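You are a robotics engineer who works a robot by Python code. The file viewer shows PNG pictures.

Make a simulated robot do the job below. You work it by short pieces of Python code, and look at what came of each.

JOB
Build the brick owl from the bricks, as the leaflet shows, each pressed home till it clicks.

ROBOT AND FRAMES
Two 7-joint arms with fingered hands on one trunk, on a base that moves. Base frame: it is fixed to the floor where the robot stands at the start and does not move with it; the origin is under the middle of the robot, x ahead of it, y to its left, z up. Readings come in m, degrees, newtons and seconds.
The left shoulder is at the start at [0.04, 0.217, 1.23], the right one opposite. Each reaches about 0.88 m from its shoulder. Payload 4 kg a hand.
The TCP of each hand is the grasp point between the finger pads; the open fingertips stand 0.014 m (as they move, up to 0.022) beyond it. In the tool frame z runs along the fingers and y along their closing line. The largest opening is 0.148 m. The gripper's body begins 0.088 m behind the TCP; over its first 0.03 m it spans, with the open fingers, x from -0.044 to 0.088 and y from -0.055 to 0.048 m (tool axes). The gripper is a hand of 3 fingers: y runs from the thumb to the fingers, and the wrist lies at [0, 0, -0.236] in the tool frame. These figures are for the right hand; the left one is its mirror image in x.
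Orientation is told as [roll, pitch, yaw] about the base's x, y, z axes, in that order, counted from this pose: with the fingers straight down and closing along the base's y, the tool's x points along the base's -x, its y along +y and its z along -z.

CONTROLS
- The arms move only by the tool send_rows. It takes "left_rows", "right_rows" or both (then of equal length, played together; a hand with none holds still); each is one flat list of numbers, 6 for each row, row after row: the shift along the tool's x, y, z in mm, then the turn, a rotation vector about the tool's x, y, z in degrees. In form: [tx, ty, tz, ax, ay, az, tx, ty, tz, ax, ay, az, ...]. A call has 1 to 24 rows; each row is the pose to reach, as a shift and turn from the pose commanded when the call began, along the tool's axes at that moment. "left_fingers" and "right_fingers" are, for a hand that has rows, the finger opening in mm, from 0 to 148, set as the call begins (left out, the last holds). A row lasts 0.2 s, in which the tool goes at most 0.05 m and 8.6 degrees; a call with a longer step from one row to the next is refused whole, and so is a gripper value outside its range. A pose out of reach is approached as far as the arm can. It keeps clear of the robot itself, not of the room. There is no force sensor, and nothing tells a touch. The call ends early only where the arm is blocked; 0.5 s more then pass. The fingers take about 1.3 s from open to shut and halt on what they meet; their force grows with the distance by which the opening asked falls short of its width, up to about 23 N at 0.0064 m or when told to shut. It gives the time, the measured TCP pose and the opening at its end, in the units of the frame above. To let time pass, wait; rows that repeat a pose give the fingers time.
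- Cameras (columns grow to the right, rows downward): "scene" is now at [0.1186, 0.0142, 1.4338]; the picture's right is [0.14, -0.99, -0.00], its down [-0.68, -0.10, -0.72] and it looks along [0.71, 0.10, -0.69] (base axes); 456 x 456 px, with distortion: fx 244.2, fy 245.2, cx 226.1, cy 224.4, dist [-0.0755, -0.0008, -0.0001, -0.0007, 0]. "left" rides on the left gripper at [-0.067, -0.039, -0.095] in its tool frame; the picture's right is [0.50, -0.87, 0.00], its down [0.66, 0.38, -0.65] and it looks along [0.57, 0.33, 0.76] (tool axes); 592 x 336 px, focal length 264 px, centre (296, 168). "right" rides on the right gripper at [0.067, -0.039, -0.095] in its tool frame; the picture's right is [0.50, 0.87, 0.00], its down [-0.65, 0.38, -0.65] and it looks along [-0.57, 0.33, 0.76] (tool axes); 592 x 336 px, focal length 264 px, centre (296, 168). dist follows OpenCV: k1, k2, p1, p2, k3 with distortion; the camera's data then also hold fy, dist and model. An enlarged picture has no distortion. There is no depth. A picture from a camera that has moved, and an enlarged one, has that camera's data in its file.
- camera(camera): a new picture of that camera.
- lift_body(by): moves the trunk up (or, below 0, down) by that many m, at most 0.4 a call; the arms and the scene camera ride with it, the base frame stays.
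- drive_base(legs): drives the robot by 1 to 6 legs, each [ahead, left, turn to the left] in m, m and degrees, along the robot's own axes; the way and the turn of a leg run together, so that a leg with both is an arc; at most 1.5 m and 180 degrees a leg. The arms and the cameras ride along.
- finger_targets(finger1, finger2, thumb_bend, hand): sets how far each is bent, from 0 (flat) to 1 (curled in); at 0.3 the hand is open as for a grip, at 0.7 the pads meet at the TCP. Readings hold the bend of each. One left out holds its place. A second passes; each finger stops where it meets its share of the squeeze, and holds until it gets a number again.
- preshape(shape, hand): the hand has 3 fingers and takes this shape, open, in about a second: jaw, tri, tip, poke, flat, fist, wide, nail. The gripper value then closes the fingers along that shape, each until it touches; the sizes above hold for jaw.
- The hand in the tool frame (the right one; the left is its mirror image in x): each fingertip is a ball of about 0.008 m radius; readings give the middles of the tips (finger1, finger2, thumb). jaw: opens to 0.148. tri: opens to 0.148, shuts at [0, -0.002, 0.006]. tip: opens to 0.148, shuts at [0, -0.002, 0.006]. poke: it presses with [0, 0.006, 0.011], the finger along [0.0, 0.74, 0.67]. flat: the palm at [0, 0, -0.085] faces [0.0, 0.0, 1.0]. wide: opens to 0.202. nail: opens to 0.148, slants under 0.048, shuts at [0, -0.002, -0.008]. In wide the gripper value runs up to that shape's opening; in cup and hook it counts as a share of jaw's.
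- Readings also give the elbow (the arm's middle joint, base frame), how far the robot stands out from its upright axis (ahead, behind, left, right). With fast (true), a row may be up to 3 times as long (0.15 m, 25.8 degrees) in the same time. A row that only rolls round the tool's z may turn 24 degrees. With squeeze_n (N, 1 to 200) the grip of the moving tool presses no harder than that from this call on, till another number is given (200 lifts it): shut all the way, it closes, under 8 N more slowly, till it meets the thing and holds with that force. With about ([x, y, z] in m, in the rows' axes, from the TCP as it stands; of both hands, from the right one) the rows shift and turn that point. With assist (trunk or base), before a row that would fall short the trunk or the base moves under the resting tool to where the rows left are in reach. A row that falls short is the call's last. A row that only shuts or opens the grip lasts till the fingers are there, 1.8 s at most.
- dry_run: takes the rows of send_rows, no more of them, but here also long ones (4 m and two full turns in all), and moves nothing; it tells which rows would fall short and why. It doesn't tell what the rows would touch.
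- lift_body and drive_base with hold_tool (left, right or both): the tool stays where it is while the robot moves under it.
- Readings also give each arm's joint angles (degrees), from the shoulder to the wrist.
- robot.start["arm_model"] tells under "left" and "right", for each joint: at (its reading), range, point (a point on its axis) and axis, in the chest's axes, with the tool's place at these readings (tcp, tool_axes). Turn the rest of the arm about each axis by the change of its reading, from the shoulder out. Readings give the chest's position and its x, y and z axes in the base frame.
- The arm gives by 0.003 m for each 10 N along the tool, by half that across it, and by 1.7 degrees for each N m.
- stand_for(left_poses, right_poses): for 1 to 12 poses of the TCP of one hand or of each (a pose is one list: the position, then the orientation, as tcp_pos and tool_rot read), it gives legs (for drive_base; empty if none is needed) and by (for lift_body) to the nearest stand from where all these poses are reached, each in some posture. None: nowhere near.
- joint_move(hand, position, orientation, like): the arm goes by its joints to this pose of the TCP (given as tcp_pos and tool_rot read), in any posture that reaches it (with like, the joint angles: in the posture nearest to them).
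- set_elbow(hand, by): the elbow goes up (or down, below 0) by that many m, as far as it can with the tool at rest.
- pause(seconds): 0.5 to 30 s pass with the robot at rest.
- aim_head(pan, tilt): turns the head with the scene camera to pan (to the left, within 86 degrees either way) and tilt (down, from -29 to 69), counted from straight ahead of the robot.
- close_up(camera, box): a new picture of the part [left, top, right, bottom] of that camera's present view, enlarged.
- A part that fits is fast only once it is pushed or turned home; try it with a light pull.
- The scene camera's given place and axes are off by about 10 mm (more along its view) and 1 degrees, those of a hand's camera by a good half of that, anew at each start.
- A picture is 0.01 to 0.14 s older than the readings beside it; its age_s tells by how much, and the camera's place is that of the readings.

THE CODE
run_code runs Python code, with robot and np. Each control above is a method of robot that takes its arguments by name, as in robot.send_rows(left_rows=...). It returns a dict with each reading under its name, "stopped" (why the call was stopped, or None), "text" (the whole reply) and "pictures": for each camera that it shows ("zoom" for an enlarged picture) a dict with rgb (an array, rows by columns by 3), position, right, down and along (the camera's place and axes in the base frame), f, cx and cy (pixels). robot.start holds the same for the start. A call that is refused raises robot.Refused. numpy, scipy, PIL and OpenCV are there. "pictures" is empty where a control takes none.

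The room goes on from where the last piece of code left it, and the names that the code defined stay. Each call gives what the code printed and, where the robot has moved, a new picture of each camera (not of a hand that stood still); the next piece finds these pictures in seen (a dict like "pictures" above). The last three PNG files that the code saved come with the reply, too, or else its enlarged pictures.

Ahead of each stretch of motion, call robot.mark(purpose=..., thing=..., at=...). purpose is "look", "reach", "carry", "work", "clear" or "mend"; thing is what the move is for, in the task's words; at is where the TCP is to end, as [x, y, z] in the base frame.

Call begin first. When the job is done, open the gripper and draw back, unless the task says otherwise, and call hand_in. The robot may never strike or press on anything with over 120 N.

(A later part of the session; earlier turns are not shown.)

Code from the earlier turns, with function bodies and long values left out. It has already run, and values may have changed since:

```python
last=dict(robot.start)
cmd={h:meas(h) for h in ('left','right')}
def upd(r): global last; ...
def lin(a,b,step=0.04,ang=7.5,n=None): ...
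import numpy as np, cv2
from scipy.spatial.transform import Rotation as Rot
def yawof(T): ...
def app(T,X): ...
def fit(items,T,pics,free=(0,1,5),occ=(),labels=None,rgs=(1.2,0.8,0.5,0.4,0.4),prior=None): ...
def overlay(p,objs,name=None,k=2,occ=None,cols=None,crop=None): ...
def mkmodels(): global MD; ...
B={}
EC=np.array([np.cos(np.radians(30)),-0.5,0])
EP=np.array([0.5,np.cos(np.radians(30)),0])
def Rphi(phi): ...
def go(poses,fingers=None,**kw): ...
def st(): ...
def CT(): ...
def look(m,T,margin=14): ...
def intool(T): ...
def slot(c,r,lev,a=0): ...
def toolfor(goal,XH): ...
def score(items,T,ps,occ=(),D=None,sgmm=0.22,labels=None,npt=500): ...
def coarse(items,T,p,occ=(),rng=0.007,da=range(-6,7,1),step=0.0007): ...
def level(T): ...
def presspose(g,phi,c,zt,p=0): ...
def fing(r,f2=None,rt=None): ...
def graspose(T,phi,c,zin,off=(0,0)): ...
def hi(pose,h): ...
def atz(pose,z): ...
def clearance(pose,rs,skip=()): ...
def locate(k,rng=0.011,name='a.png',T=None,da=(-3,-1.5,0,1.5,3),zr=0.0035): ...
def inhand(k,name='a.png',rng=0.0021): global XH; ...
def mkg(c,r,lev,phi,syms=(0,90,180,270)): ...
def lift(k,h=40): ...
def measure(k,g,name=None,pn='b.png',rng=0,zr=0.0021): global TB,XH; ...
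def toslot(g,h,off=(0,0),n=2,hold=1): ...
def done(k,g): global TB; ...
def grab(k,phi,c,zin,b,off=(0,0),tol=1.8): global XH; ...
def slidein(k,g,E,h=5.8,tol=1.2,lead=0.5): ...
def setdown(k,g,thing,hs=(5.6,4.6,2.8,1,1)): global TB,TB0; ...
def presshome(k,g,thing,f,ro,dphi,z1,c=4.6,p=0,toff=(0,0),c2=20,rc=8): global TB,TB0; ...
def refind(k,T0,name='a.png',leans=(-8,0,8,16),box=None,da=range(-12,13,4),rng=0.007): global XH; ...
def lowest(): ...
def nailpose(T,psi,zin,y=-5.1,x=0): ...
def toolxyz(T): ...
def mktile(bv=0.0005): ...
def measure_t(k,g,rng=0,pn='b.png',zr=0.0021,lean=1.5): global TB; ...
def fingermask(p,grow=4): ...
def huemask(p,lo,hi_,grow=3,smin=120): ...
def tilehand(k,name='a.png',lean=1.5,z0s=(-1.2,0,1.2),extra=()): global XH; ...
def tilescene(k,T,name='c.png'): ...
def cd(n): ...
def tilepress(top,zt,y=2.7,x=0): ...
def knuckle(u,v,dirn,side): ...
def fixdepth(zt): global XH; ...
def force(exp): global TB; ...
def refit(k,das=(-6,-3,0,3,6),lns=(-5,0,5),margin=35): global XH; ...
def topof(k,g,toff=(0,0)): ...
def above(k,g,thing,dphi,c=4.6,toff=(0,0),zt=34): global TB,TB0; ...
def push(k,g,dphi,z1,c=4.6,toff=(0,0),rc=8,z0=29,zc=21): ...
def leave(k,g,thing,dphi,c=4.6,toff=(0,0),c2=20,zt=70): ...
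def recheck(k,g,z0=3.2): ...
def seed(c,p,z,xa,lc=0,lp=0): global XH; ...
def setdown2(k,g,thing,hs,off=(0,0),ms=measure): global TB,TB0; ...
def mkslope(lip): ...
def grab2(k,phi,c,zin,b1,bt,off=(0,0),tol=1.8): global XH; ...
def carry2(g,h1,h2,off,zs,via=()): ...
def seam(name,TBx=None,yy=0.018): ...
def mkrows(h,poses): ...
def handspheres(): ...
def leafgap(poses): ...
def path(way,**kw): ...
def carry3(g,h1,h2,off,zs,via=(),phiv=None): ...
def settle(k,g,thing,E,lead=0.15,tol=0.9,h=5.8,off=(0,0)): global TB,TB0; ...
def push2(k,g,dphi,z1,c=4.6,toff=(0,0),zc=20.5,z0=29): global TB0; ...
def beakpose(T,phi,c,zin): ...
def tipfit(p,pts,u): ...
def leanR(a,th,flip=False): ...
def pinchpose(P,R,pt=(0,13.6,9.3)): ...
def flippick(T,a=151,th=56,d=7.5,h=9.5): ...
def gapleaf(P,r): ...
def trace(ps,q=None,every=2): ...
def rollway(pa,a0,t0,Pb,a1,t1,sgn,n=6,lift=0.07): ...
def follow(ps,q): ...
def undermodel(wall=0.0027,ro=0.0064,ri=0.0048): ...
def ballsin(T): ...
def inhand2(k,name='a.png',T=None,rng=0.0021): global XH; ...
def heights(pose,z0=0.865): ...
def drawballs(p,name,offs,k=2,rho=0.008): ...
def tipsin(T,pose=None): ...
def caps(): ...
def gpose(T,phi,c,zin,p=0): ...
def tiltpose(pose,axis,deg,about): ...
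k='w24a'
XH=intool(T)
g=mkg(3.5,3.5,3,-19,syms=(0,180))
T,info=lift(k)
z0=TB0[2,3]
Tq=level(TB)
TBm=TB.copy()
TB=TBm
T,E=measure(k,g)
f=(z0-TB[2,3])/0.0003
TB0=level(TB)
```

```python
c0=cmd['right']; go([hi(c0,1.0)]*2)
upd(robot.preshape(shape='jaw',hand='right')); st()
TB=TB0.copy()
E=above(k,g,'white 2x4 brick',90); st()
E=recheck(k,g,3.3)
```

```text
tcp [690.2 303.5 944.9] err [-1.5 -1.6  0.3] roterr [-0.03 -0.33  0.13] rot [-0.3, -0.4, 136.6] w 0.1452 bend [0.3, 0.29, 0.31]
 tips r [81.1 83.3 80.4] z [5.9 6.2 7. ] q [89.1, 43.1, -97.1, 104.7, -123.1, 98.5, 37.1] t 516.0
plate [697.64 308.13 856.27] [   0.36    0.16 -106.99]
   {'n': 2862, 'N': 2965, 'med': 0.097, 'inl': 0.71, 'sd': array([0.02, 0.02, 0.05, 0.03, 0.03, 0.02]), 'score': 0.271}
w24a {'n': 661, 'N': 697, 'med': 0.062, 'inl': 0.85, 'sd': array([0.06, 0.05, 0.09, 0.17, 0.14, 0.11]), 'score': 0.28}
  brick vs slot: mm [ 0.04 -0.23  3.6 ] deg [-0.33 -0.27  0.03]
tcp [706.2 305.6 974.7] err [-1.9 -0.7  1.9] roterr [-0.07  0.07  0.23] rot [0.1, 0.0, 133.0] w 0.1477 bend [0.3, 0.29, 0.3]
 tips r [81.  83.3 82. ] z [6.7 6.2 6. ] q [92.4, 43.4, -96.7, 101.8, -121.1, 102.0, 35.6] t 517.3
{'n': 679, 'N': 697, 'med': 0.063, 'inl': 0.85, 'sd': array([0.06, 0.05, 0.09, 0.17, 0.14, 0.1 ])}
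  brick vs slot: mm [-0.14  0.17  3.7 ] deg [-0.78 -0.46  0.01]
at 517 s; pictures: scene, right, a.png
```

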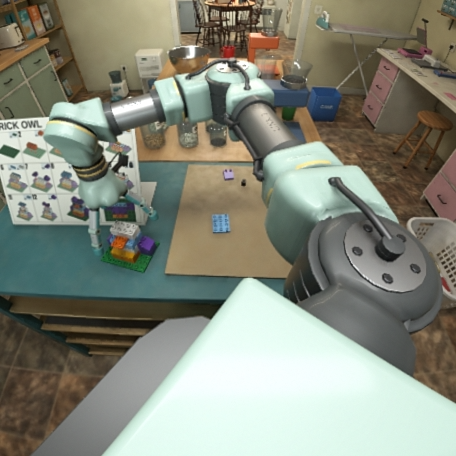

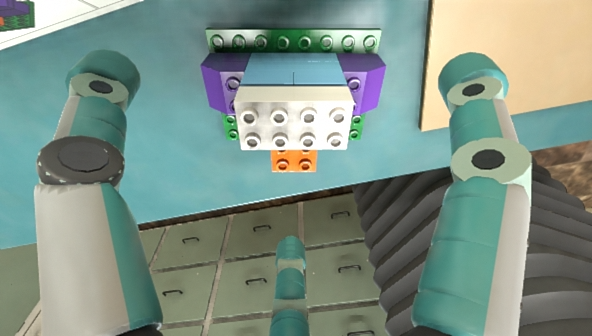

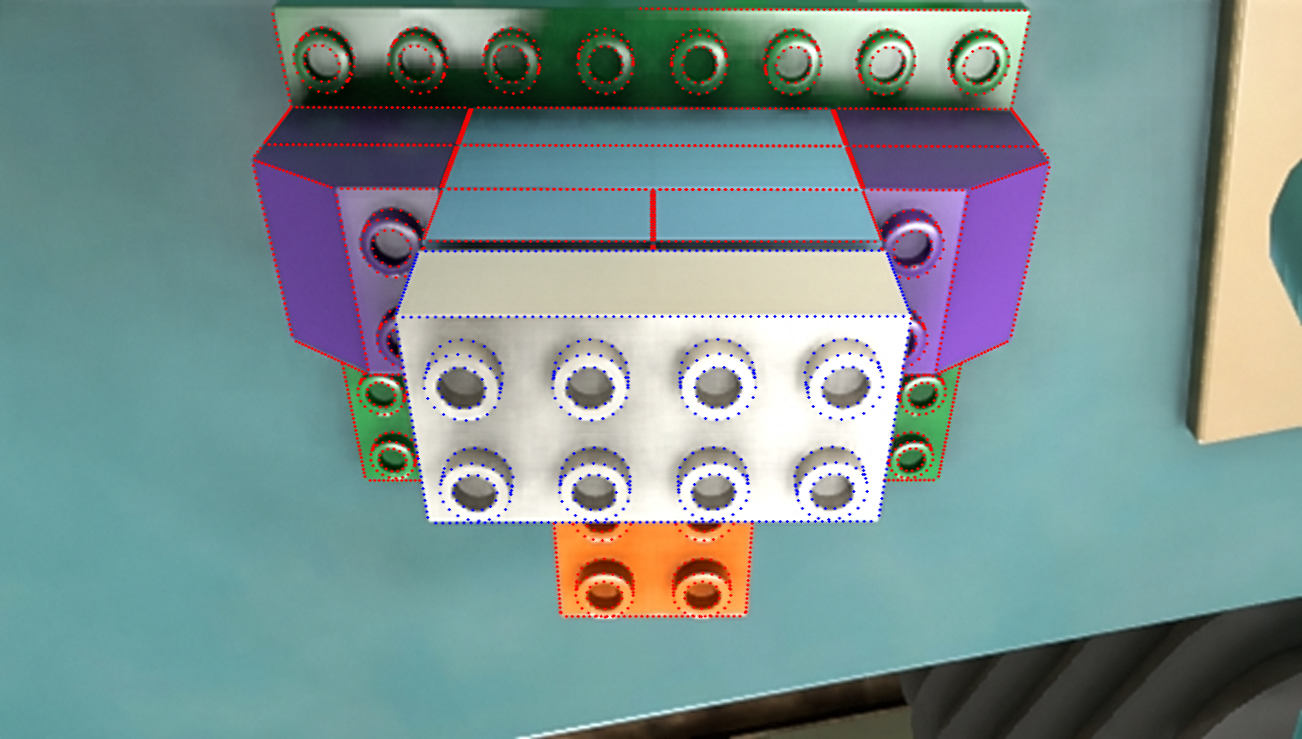

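```python
fing(8,f2=0.0); st()
f=push2(k,g,90,4.5)
r_=leave(k,g,'white 2x4 brick',90)
```

```text
tcp [706.3 305.6 974.8] err [-1.8 -0.7  2. ] roterr [-0.07  0.07  0.23] rot [0.1, 0.0, 133.0] w 0.0102 bend [0.62, 0.0, 0.7]
 tips r [ 20.4 113.8   9.4] z [  8.8 -13.1   6.7] q [92.4, 43.4, -96.7, 101.8, -121.1, 102.0, 35.6] t 518.8
tcp [709.  306.3 960.3] err [ 0.5  1.5 16.9] roterr [ 0.74 -1.09 -0.  ] rot [-1.3, 0.2, 133.0] w 0.0 bend [0.7, 0.0, 0.71]
 tips r [  7.6 113.8   6.1] z [  6.5 -13.1   4.7] q [90.6, 43.4, -96.9, 101.5, -122.9, 100.0, 36.5] t 522.4
plate [693.29 304.89 840.41] [  -0.3    -0.97 -106.74]
   {'n': 2340, 'N': 2438, 'med': 0.088, 'inl': 0.71, 'sd': array([0.02, 0.03, 0.06, 0.04, 0.04, 0.02]), 'score': 0.265}
  in hand: c 1.71 p 3.22 z 39.65 | lean c 0.29 p -0.97 | x-axis -90.25
force 52.9
plate [697.53 307.8  855.83] [   0.2    -0.09 -107.03]
   {'n': 2431, 'N': 2621, 'med': 0.079, 'inl': 0.69, 'sd': array([0.02, 0.02, 0.06, 0.03, 0.03, 0.02]), 'score': 0.262}
w24a {'n': 673, 'N': 696, 'med': 0.078, 'inl': 0.79, 'sd': array([0.06, 0.06, 0.13, 0.2 , 0.14, 0.08]), 'score': 0.247}
  brick vs slot: mm [-0.02 -0.27  0.3 ] deg [0.2  0.01 0.06]
scene plate 0.157 0.47 [-0.0062  0.0023  0.0169]
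  seat hand z -0.15 corners [-0.32 -0.03 -0.26  0.02] n 671 med 0.096
  seat scene z 0.12 corners [0.12 0.06 0.17 0.11] n 1335 med 0.144
  seat both z -0.10 corners [-0.13  0.05 -0.25 -0.06] n 2001 med 0.131
at 524 s; pictures: scene, right, b.png, c.png
```

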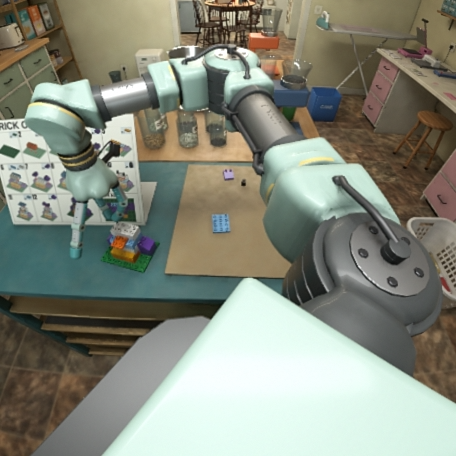

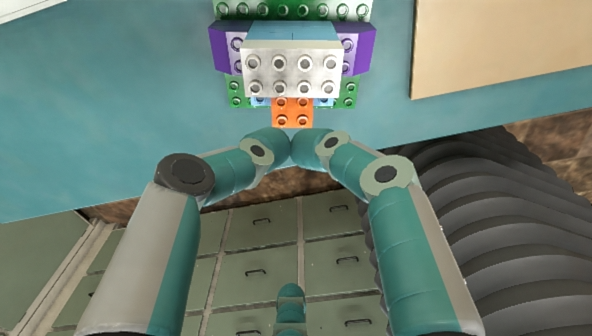

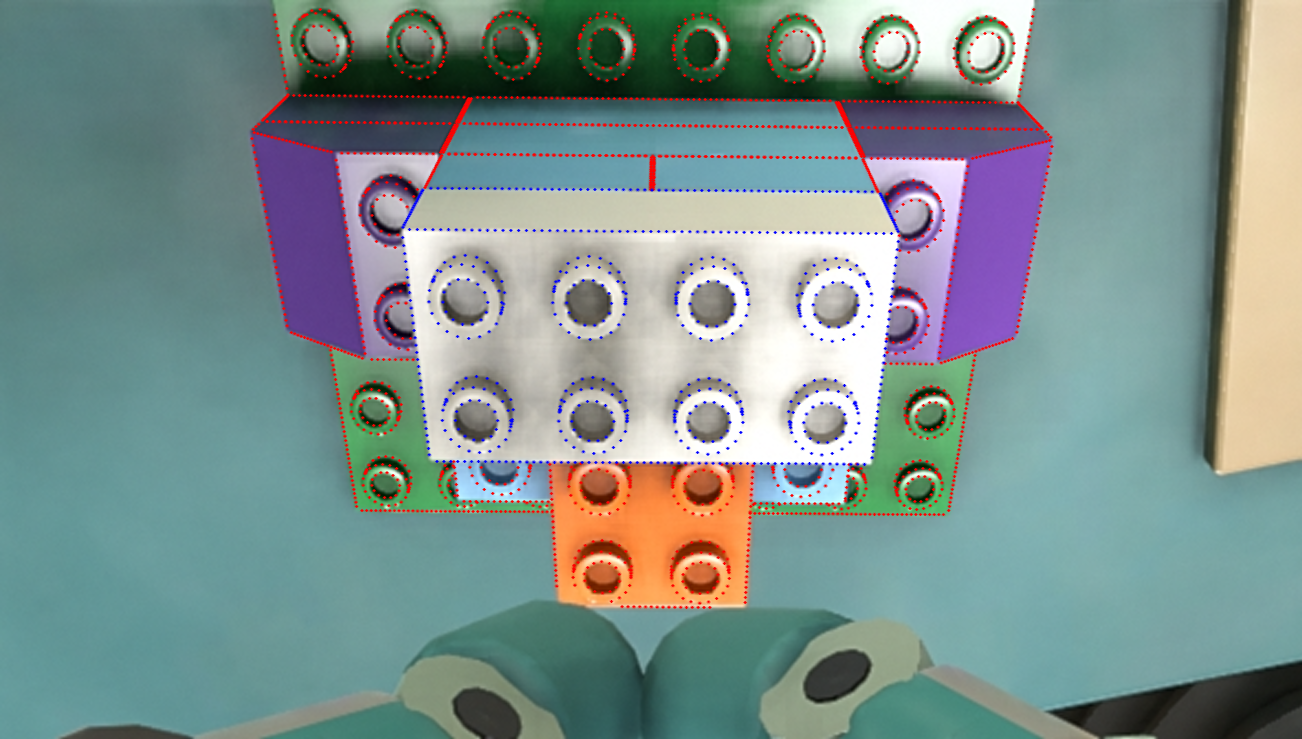

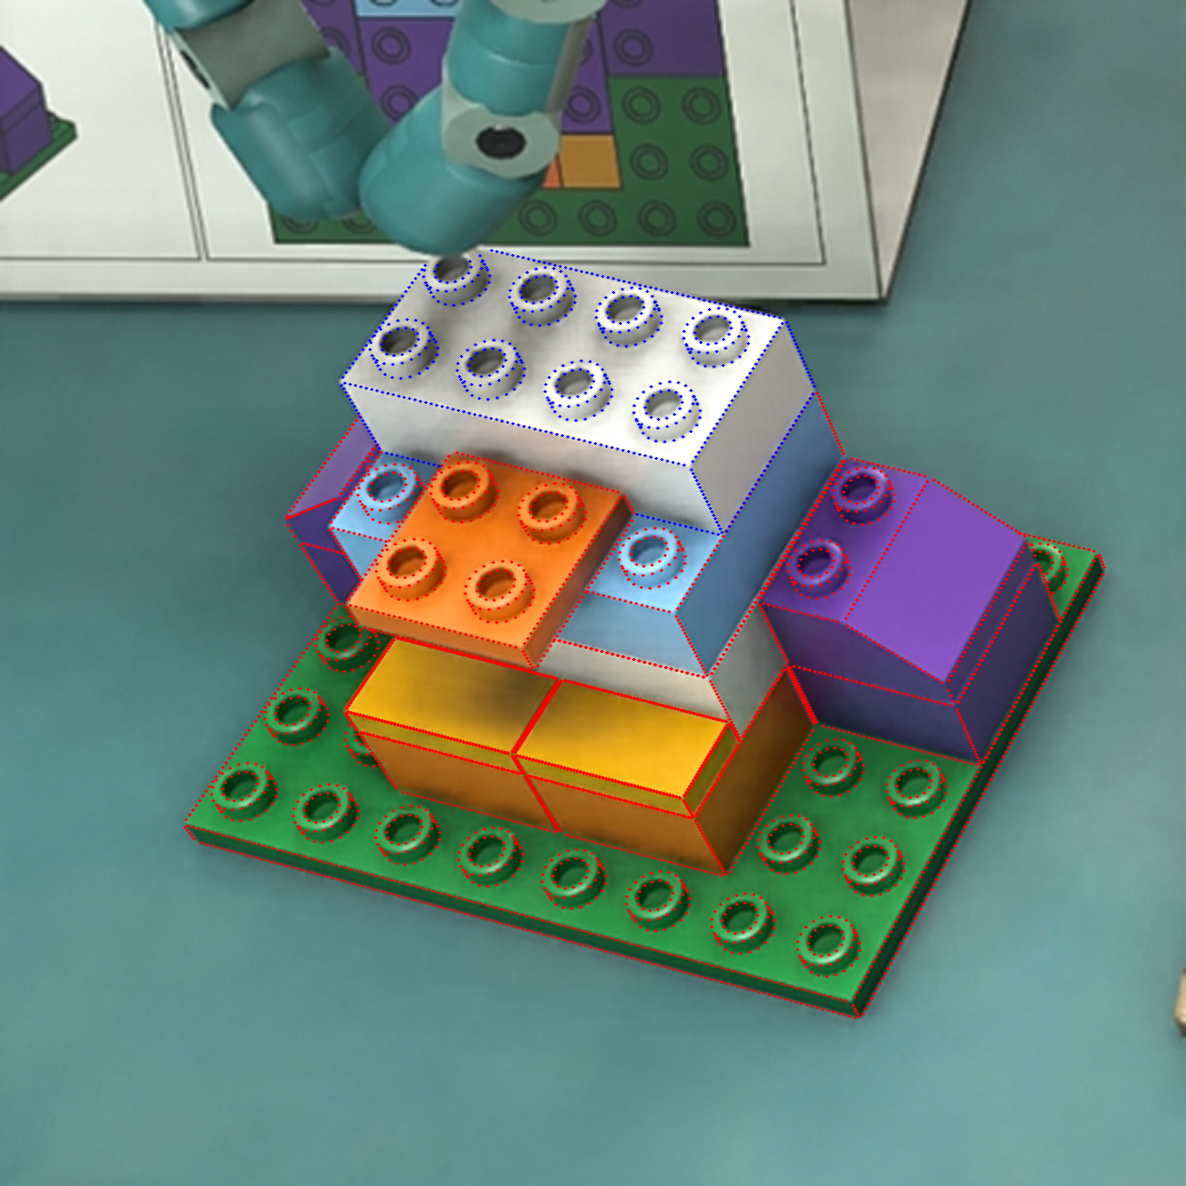

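```python
done(k,g)
k='blk1'
for ph in (-70,-55,-40,-25,-10):
    gp=graspose(B[k],ph,8.3,25.8); print(ph,clearance(gp,[(23,6),(23,6),(23,6)],skip=[k]))
phi=-35
gp=graspose(B[k],phi,8.3,25.8)
ps,ok=path([(np.array([0.745,0.20,1.005]),Rphi(-20)),atz(gp,0.955),hi(gp,32)]); assert ok
robot.mark(purpose='reach',thing='black round brick',at=[float(v) for v in gp[0]])
go(ps+[ps[-1]],fingers=30,squeeze_n=200); st()
T,info=locate(k)
```

```text
-70 [(52.1, 'slopeA'), (26.4, 'slopeA'), (16.7, 'slopeA')]
-55 [(52.8, 'slopeA'), (35.0, 'slopeA'), (10.1, 'slopeA')]
-40 [(52.4, 'slopeA'), (42.5, 'slopeA'), (3.1, 'slopeA')]
-25 [(51.1, 'slopeA'), (48.9, 'slopeA'), (-0.4, 'slopeA')]
-10 [(48.7, 'slopeA'), (54.3, 'slopeA'), (2.5, 'slopeA')]
rows 14 leaflet gap 80
tcp [941.7  -9.  921. ] err [-1.5  1.1  0.7] roterr [ 0.04 -0.09  0.4 ] rot [-0.1, 0.0, 115.4] w 0.0288 bend [0.62, 0.62, 0.62]
 tips r [23.  23.  23.5] z [6.2 6.4 6.1] q [87.3, 81.4, -100.0, 81.1, -115.9, 92.1, -1.1] t 528.4
blk1 [948.26 -15.06 862.83] [0.  0.  0.9]
   {'n': 135, 'N': 144, 'med': 0.061, 'inl': 0.71, 'sd': array([0.25, 0.18, 0.59]), 'score': 0.277}
at 528 s; pictures: scene, right, a.png
```

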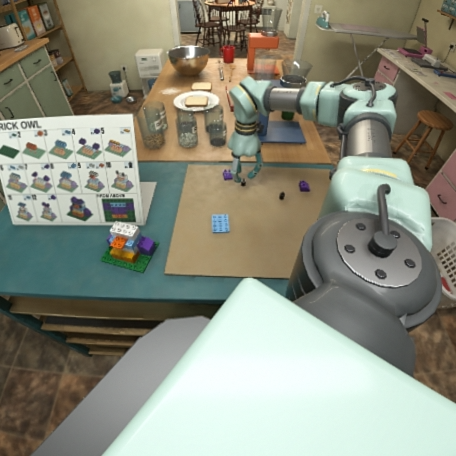

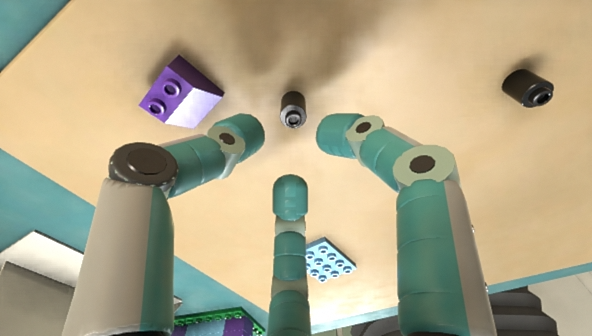

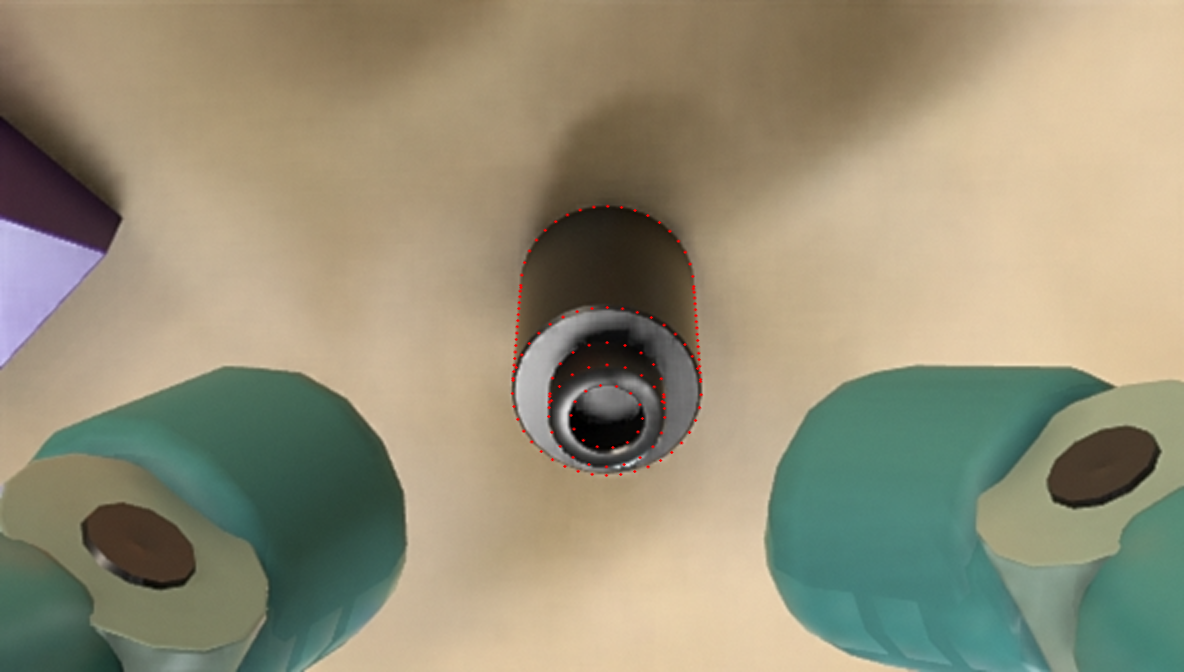

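```python
m=MD['round']; p=look(m,B[k],14)
T1=B[k].copy(); d=T1[:3,3]-p['position']; T1[:3,3]+=d*(0.8638-T1[2,3])/d[2]
T1,info=fit(m,T1,[p],free=(0,1),rgs=(0.6,0.5,0.4)); B[k]=T1; print(T1[:3,3],info)
phi=-55
gp=gpose(B[k],phi,8.3,25.8,-0.3)
ps=lin(cmd['right'],hi(gp,10),n=3)+lin(hi(gp,10),gp,n=2)
go(ps+[gp]); st()
T,info=locate(k,rng=0,zr=0.0007); XH=intool(T); print(tipsin(T).round(1))
```

```text
[ 0.9487 -0.0153  0.8638] {'n': 141, 'N': 144, 'med': 0.062, 'inl': 0.71, 'sd': array([0.06, 0.05])}
tcp [943.6  -9.8 891.7] err [-0.  -1.1  2.1] roterr [-0.01  0.1   0.5 ] rot [0.1, 0.0, 95.5] w 0.0288 bend [0.62, 0.62, 0.62]
 tips r [23.  23.  23.5] z [6.2 6.4 6.1] q [86.2, 79.8, -104.5, 79.3, -111.9, 85.3, 20.9] t 530.0
blk1 [948.57 -15.23 863.37] [0.  0.  0.9]
   {'n': 140, 'N': 144, 'med': 0.071, 'inl': 0.71, 'sd': array([0.19, 0.26, 0.49]), 'score': 0.221}
  in hand: c 8.18 p -0.28 z 26.23 | lean c 0.00 p 0.00 | x-axis -55.90
[[-15.3 -13.9  15.7]
 [-17.5  25.8  15.5]
 [ 18.6   8.3  15.8]]
at 530 s; pictures: scene, right, a.png
```

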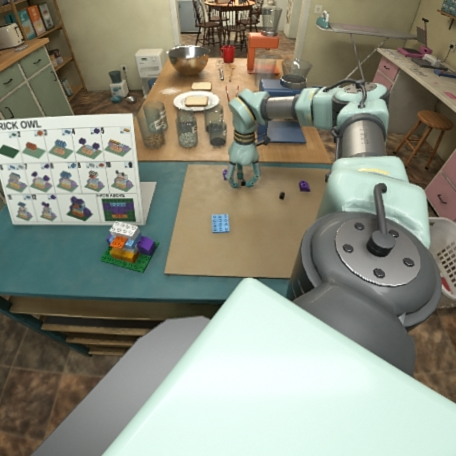

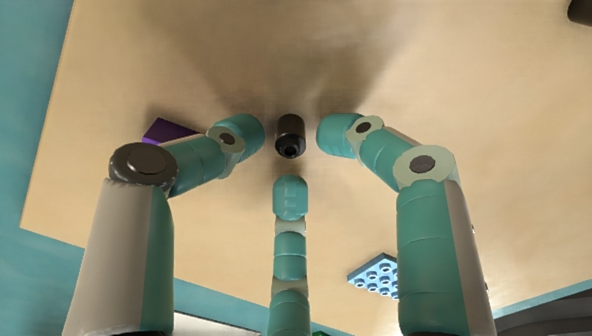

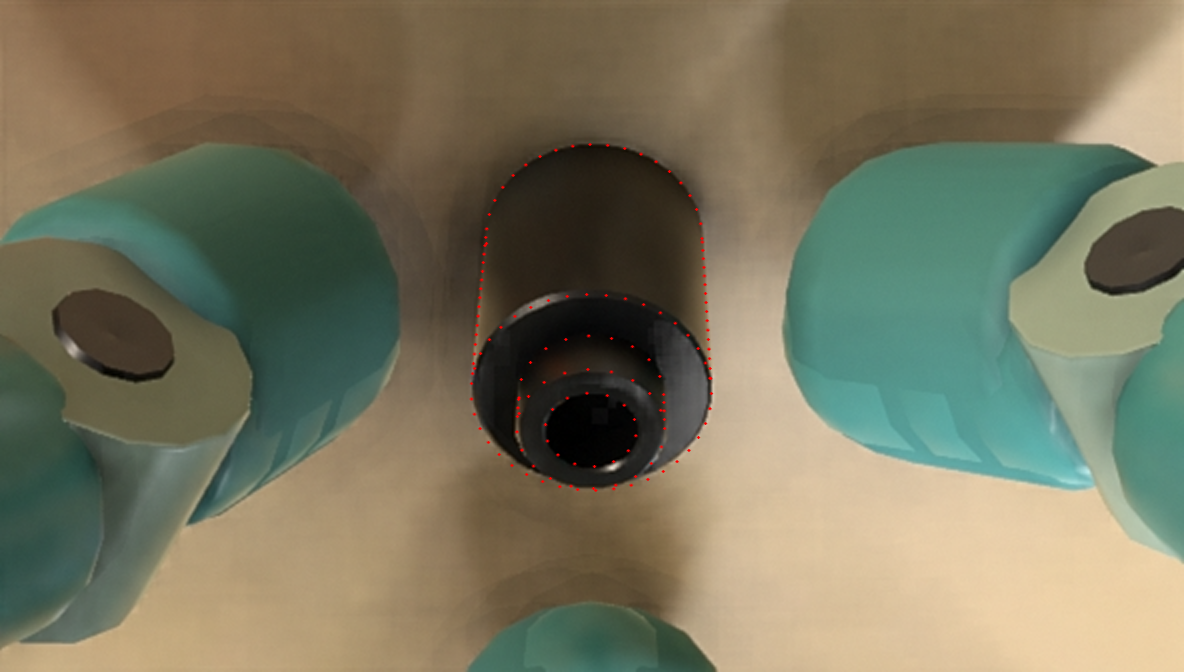

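```python
c0=cmd['right']
go([c0]*3,fingers=12,squeeze_n=8); st(); print(last['right_fingertips'])
T,info=inhand(k,name='b.png'); print(tipsin(T).round(1))
```

```text
tcp [943.8  -9.3 891.5] err [ 0.2 -0.6  1.9] roterr [-0.01  0.1   0.5 ] rot [0.1, 0.0, 95.5] w 0.0152 bend [0.66, 0.71, 0.66]
 tips r [16.1  7.9 15.1] z [4.6 2.2 5.8] q [86.1, 79.7, -104.5, 79.2, -111.9, 85.2, 20.9] t 531.5
[[0.0135, 0.0088, 0.0046], [-0.0067, 0.0041, 0.0022], [0.0004, -0.0151, 0.0058]]
blk1 {'n': 65, 'N': 68, 'med': 0.051, 'inl': 0.78, 'sd': array([0.36, 0.47, 0.99, 0.62, 0.58])}
  in hand: c 5.93 p 0.52 z 25.29 | lean c 1.00 p -1.22 | x-axis -55.90
[[-11.2  -8.9  16.1]
 [ -8.   11.6  18.5]
 [ 11.8   5.9  15.5]]
at 532 s; pictures: scene, right, b.png
```

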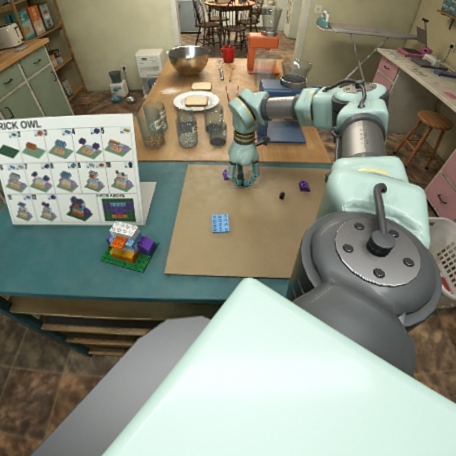

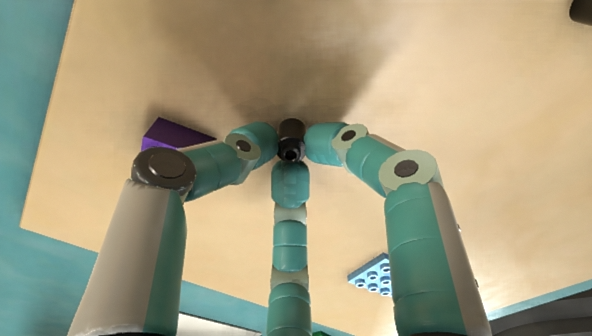

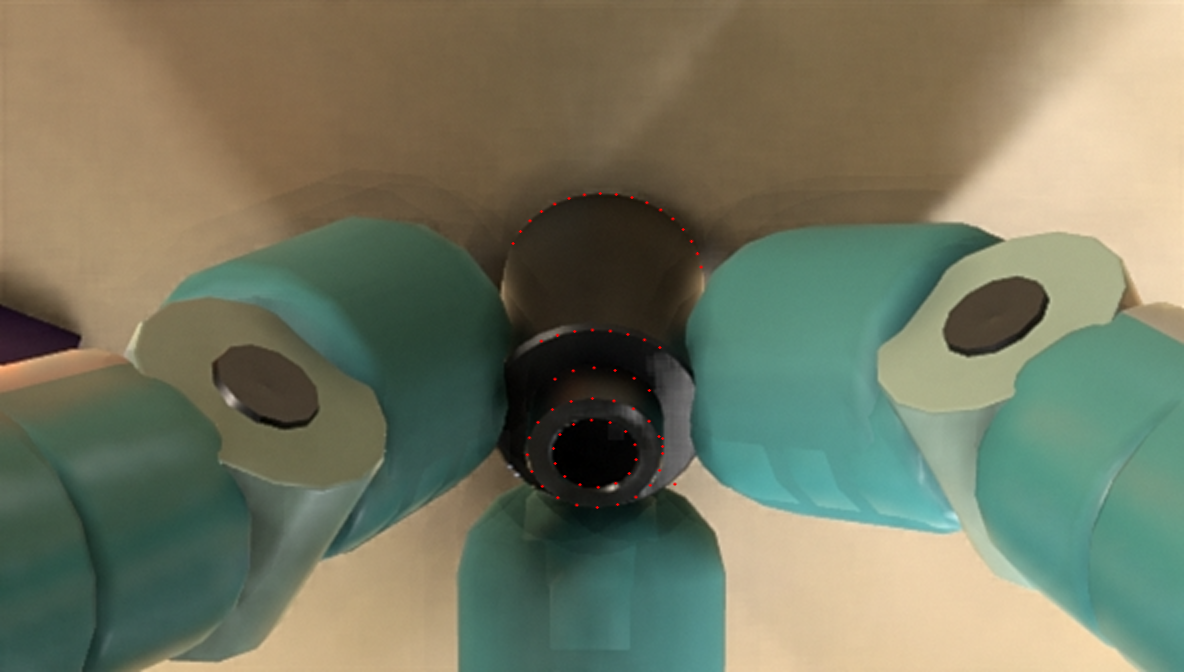

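```python
g=(2,2,3,0)
robot.mark(purpose='carry',thing='black round brick (left eye)',at=[float(v) for v in presspose(slot(*g)[:3,3],yawof(TB)+82,6,25.5)[0]])
c0=cmd['right']
go([hi(c0,z) for z in (3,8,14,14,14)]); st(); print(last['right_fingertips'])
T,info=inhand(k,name='b.png'); print(tipsin(T).round(1))
```

```text
tcp [944.4  -7.7 905. ] err [0.8 1.  1.4] roterr [0.  0.  0.5] rot [0.0, 0.0, 95.5] w 0.0159 bend [0.66, 0.72, 0.66]
 tips r [16.   6.3 14.8] z [5.  1.8 5.1] q [87.8, 80.3, -103.9, 80.0, -113.3, 88.1, 20.0] t 533.1
[[0.0139, 0.0079, 0.005], [-0.0056, 0.0029, 0.0018], [-0.001, -0.0148, 0.0051]]
blk1 {'n': 60, 'N': 62, 'med': 0.039, 'inl': 0.85, 'sd': array([0.39, 0.53, 1.17, 0.58, 0.52])}
  in hand: c 5.74 p 0.21 z 25.60 | lean c 2.97 p -0.93 | x-axis -55.96
[[-10.6  -9.   16.2]
 [ -7.1  10.9  18.9]
 [ 11.    7.5  16.4]]
at 533 s; pictures: scene, right, b.png
```

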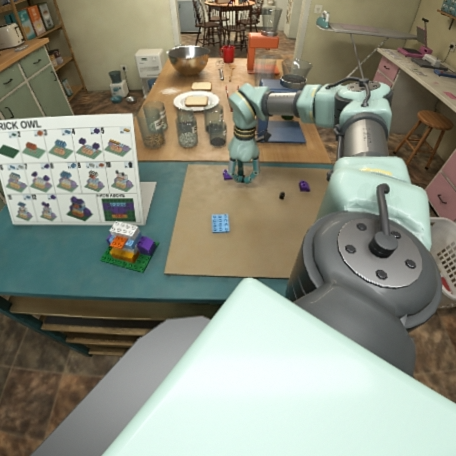

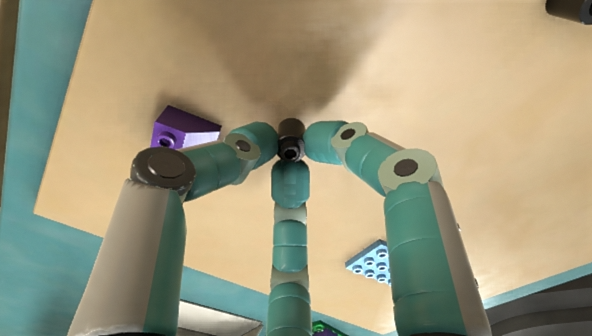

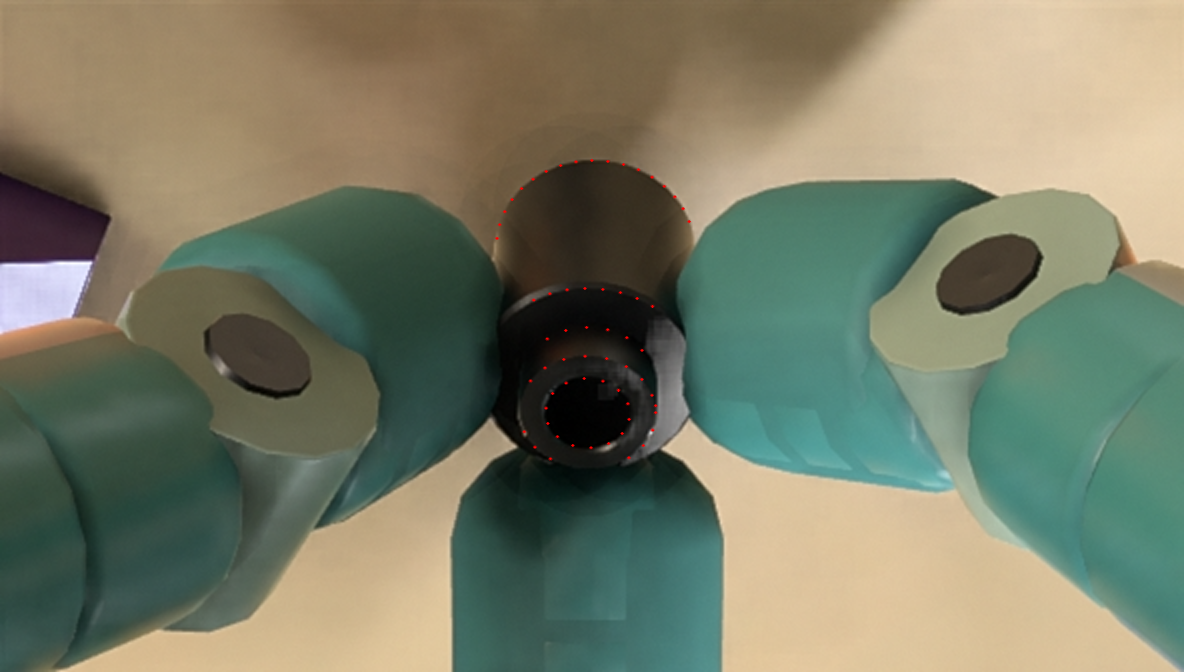

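```python
c0=cmd['right']
go([hi(c0,z) for z in (-7,-12,-14,-14)])
upd(robot.finger_targets(finger1=0.678,finger2=0.0,thumb_bend=0.668,hand='right')); st(); print(last['right_fingertips'])
T,info=inhand(k,name='b.png'); print(tipsin(T).round(1))
```

```text
tcp [944.8  -7.9 890.4] err [1.2 0.8 0.8] roterr [0.  0.  0.5] rot [0.0, 0.0, 95.5] w 0.0125 bend [0.66, 0.58, 0.65]
 tips r [15.1 28.9 16.1] z [ 7.4 10.   6.1] q [85.7, 79.7, -104.0, 79.2, -112.0, 85.3, 20.9] t 535.5
[[0.0131, 0.0075, 0.0074], [-0.0253, 0.0139, 0.01], [-0.0002, -0.0161, 0.0061]]
blk1 {'n': 73, 'N': 78, 'med': 0.058, 'inl': 0.69, 'sd': array([0.29, 0.38, 0.72, 0.55, 0.54])}
  in hand: c 5.82 p -1.86 z 27.07 | lean c -0.82 p 4.79 | x-axis -55.88
[[-10.1  -9.3  16.5]
 [-19.4  28.5  13.3]
 [ 12.5   5.7  15.6]]
at 536 s; pictures: scene, right, b.png
```

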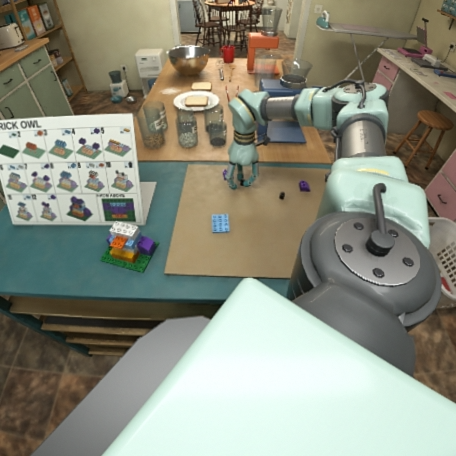

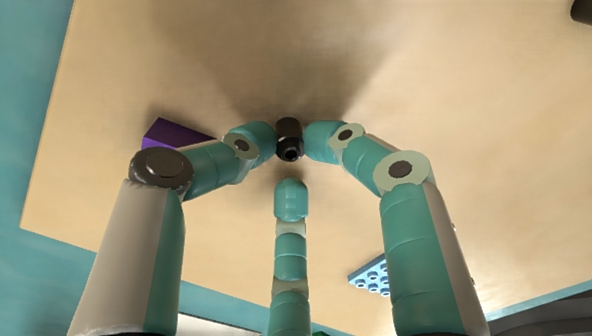

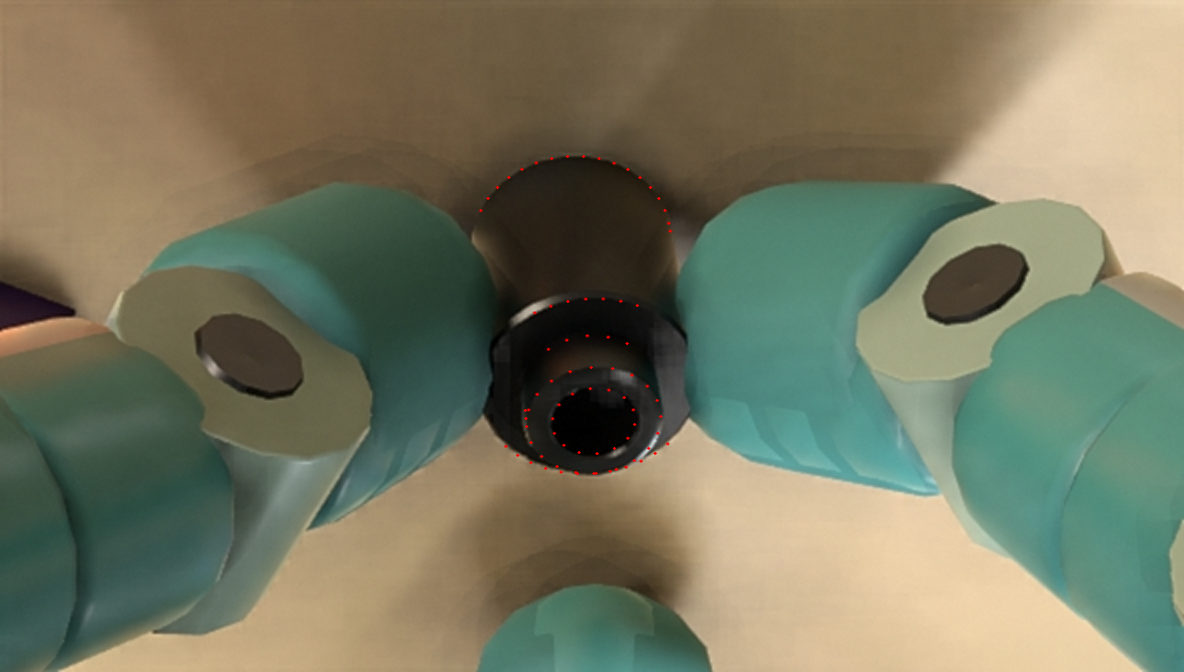

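```python
c0=cmd['right']
go([hi(c0,z) for z in (3,8,15,15,15)]); st(); print(last['right_fingertips'])
T,info=inhand(k,name='b.png'); print(tipsin(T).round(1))
```

```text
tcp [943.3  -9.9 906.2] err [-0.3 -1.2  1.6] roterr [0.  0.  0.5] rot [0.0, 0.0, 95.5] w 0.0125 bend [0.66, 0.57, 0.66]
 tips r [15.1 30.6 16.1] z [7.4 8.6 6.1] q [87.5, 80.5, -103.3, 80.1, -113.6, 88.4, 19.8] t 536.6
[[0.0131, 0.0075, 0.0074], [-0.0267, 0.0149, 0.0086], [-0.0002, -0.0161, 0.0061]]
blk1 {'n': 73, 'N': 78, 'med': 0.052, 'inl': 0.73, 'sd': array([0.26, 0.35, 0.72, 0.53, 0.47])}
  in hand: c 5.80 p -1.49 z 27.21 | lean c -0.76 p 4.14 | x-axis -55.90
[[-10.   -9.2  16.5]
 [-20.2  30.   14.8]
 [ 12.7   5.8  15.8]]
at 537 s; pictures: scene, right, b.png
```

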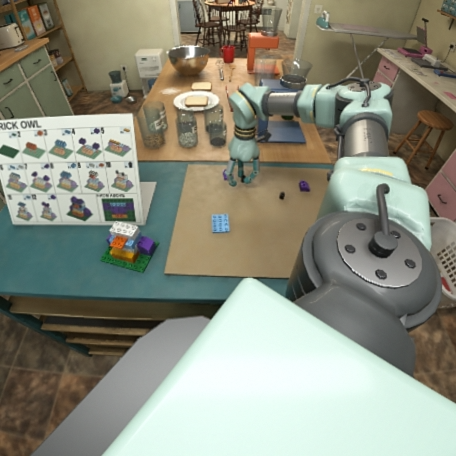

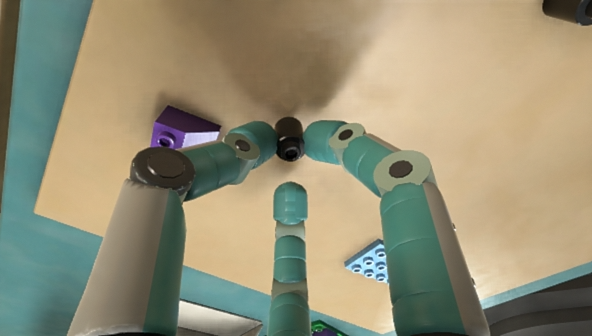

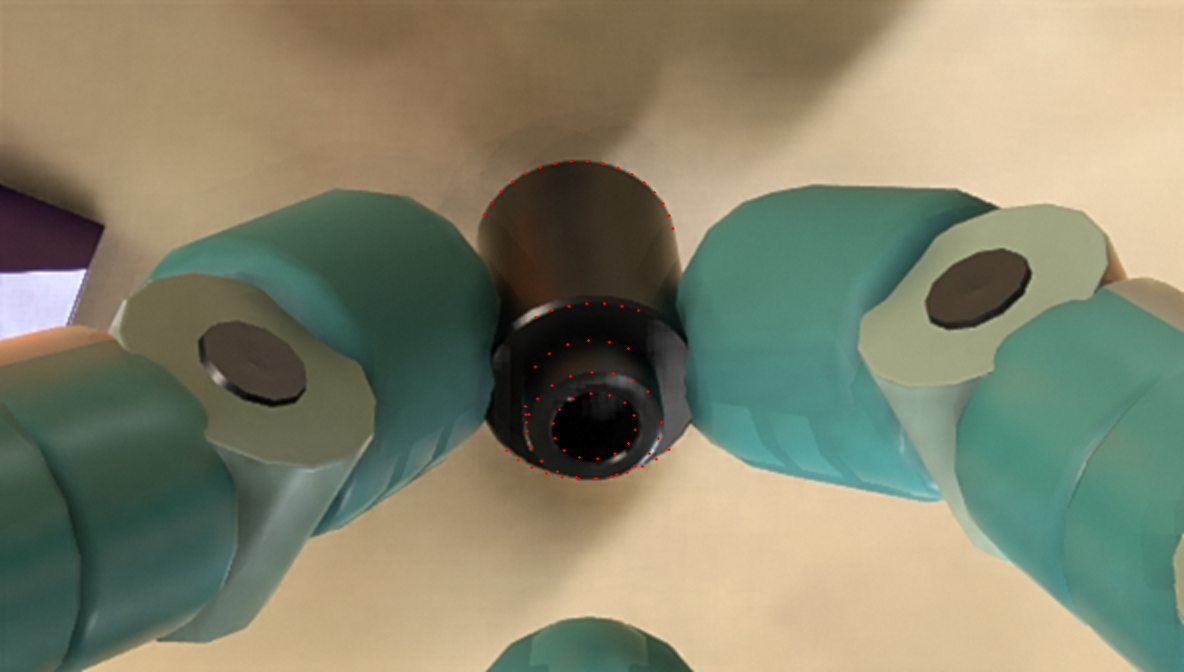

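```python
c0=cmd['right']
go([hi(c0,z) for z in (-7,-12,-14,-14)],squeeze_n=200)
upd(robot.finger_targets(finger2=0.0,hand='right')); st(); print(last['right_fingertips'])
T,info=inhand(k,name='b.png'); print(tipsin(T).round(1))
```

```text
tcp [942.1  -8.6 891.9] err [-1.5  0.1  1.3] roterr [0.  0.  0.5] rot [0.0, 0.0, 95.5] w 0.0116 bend [0.67, 0.02, 0.69]
 tips r [ 13.2 112.2  16.7] z [  6.5 -14.2   9. ] q [85.5, 79.9, -103.4, 79.5, -112.4, 85.7, 20.8] t 539.4
[[0.0101, 0.0085, 0.0065], [-0.0973, 0.0559, -0.0142], [0.0007, -0.0167, 0.009]]
blk1 {'n': 64, 'N': 77, 'med': 0.109, 'inl': 0.57, 'sd': array([0.45, 0.56, 0.92, 0.75, 0.86])}
  in hand: c 3.29 p -1.31 z 29.85 | lean c 0.23 p 0.33 | x-axis -55.92
[[-10.6  -8.6  19.1]
 [-65.5  95.3  39.3]
 [ 13.8   2.6  16.5]]
at 539 s; pictures: scene, right, b.png
```

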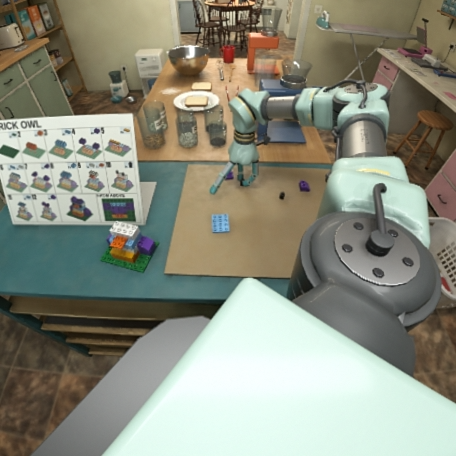

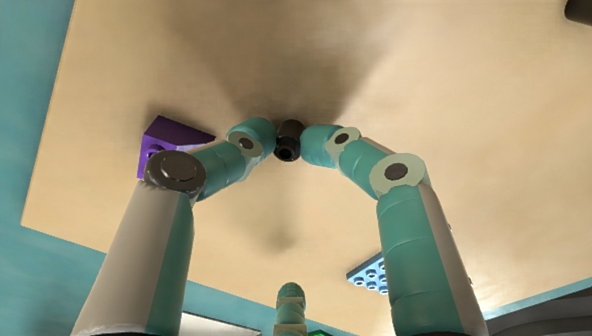

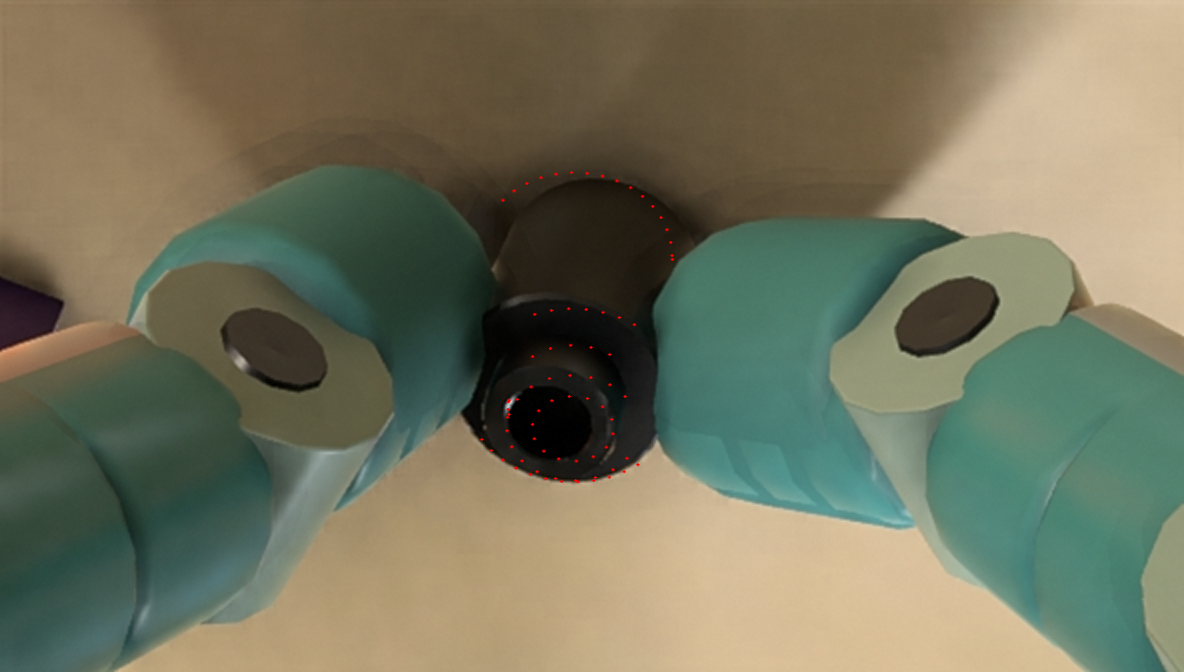

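```python
print({a:(getattr(v,'shape',v)) for a,v in MD['round'].__dict__.items()})
def teal(p,grow=3):
    I=cv2.GaussianBlur(np.asarray(p['rgb']),(0,0),1.0); H=cv2.cvtColor(I,cv2.COLOR_RGB2HSV)
    m=((H[...,0]>70)&(H[...,0]<96)&(H[...,1]>60)&(H[...,2]>35)).astype(np.uint8)
    m=cv2.morphologyEx(m,cv2.MORPH_OPEN,np.ones((5,5),np.uint8))
    return cv2.dilate(m,np.ones((2*grow+1,2*grow+1),np.uint8))==0
def roundhand(k,name='a.png',lns=(0,),zprior=None,occ=(),usemask=True,rng=0.0021):
    global XH
    m=MD['round']; T=CT()@XH
    p=look(m,T,12)
    p['caps']=[(a,b,0.0088) for a,b,r in p['caps'][0::3]]
    if usemask: p['mask']=teal(p)
    best=None; cen=app(T,np.array([0,0,0.014]))
    Cw=CT()[:3,:3]@EC; Pw=CT()[:3,:3]@EP
    for lc in lns:
        for lp in lns:
            Rc=Rot.from_rotvec(np.radians(lc)*Pw+np.radians(lp)*Cw).as_matrix()
            T1=T.copy(); T1[:3,:3]=Rc@T[:3,:3]; T1[:3,3]=cen+Rc@(T[:3,3]-cen)
            T1=coarse([(m,np.eye(4))],T1,p,occ=occ,rng=rng,da=(0,),step=0.00035)
            T1,info=fit(m,T1,[p],free=range(5),occ=occ,rgs=(0.7,0.5,0.4,0.35),prior=(1.5,1.5,zprior or 1.0,6,6,5))
            s=score([(m,np.eye(4))],T1,[p],occ,sgmm=0.15)[0]
            if best is None or s>best[0]: best=(s,T1,info)
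    s,T,info=best; print(k,round(s,3),info); XH=intool(T)
    if name: overlay(p,[(m,T)],name,k=2)
    return T,info
seed(5,-1,27,-55.9)
T,info=roundhand(k,lns=(-10,-5,0,5,10)); print(tipsin(T).round(1))
```

```text
{'g': {'gap': 0.0002, 'rs': 0.0047, 'ri': 0.0029, 'hs': 0.0037, 'lip': 0.0036, 'rr': 0.0078}, 'kind': 'round', 'nx': 1, 'ny': 1, 'h': 0.0192, 'a': 0.0078000000000000005, 'b': 0.0078000000000000005, 'studs': [(0.0, 0.0)], 'planes': None, 'cyl': [(0, 0, 0.0078, 0, 0.0192), (0.0, 0.0, 0.0047, 0.0192, 0.022899999999999997)], 'P': (134, 3), 'T': (134, 3), 'L': (134,)}
blk1 0.223 {'n': 92, 'N': 101, 'med': 0.059, 'inl': 0.74, 'sd': array([0.23, 0.42, 0.6 , 0.59, 0.43])}
  in hand: c 5.13 p 1.11 z 26.87 | lean c 2.06 p -9.79 | x-axis -55.78
[[-12.2  -6.8  13.9]
 [-70.   95.9  32.2]
 [ 12.4   4.3  16.1]]
at 539 s; pictures: a.png
```

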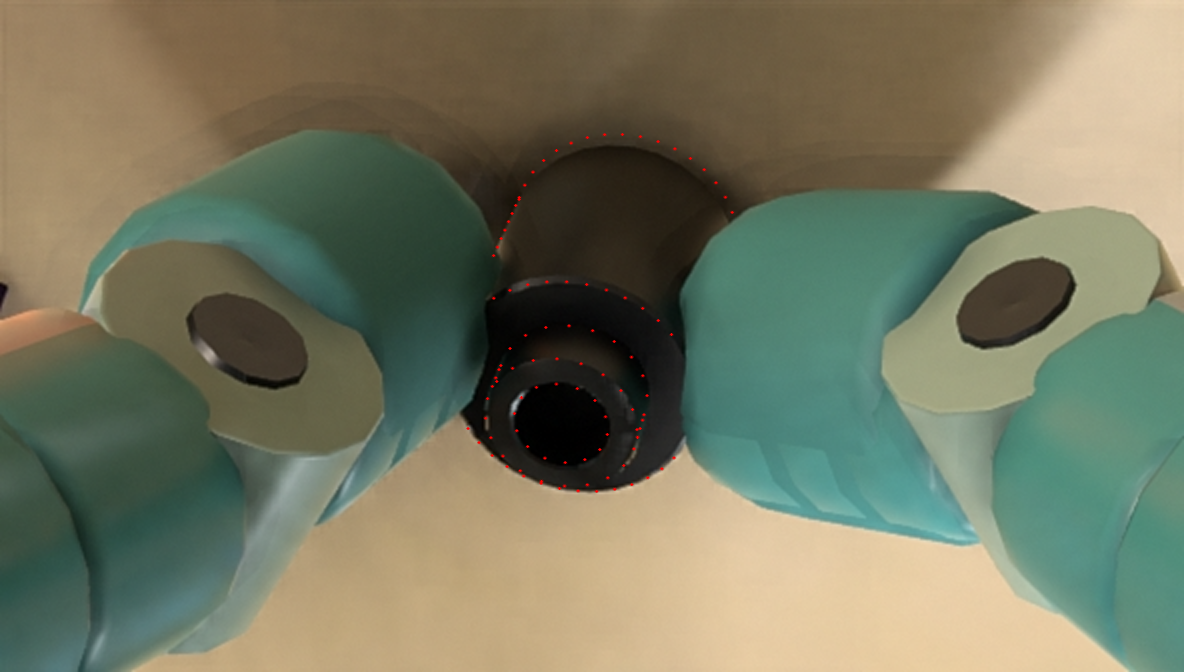

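```python
c0=cmd['right']
go([hi(c0,z) for z in (4,12,25,40,40)]); st(); print(last['right_fingertips'])
seed(4.5,1.1,26.5,-55.9,lc=4,lp=-10)
T,info=roundhand(k,lns=(-4,-2,0,2,4)); print(tipsin(T).round(1))
```

```text
tcp [943.6  -8.2 931.4] err [-0.   0.5  0.8] roterr [0.  0.  0.5] rot [0.0, 0.0, 95.5] w 0.0117 bend [0.66, 0.02, 0.69]
 tips r [ 14.3 112.2  16.7] z [  6.7 -14.2   9. ] q [90.4, 81.4, -101.7, 81.3, -116.5, 94.1, 18.0] t 540.7
[[0.012, 0.0078, 0.0067], [-0.0973, 0.0559, -0.0142], [0.0007, -0.0167, 0.009]]
blk1 0.252 {'n': 89, 'N': 100, 'med': 0.043, 'inl': 0.75, 'sd': array([0.23, 0.35, 0.74, 0.51, 0.39])}
  in hand: c 5.55 p 0.90 z 27.06 | lean c 3.81 p -8.08 | x-axis -55.68
[[-11.6  -7.8  14.2]
 [-70.4  97.2  28.8]
 [ 12.    5.3  15.9]]
at 541 s; pictures: scene, right, a.png
```

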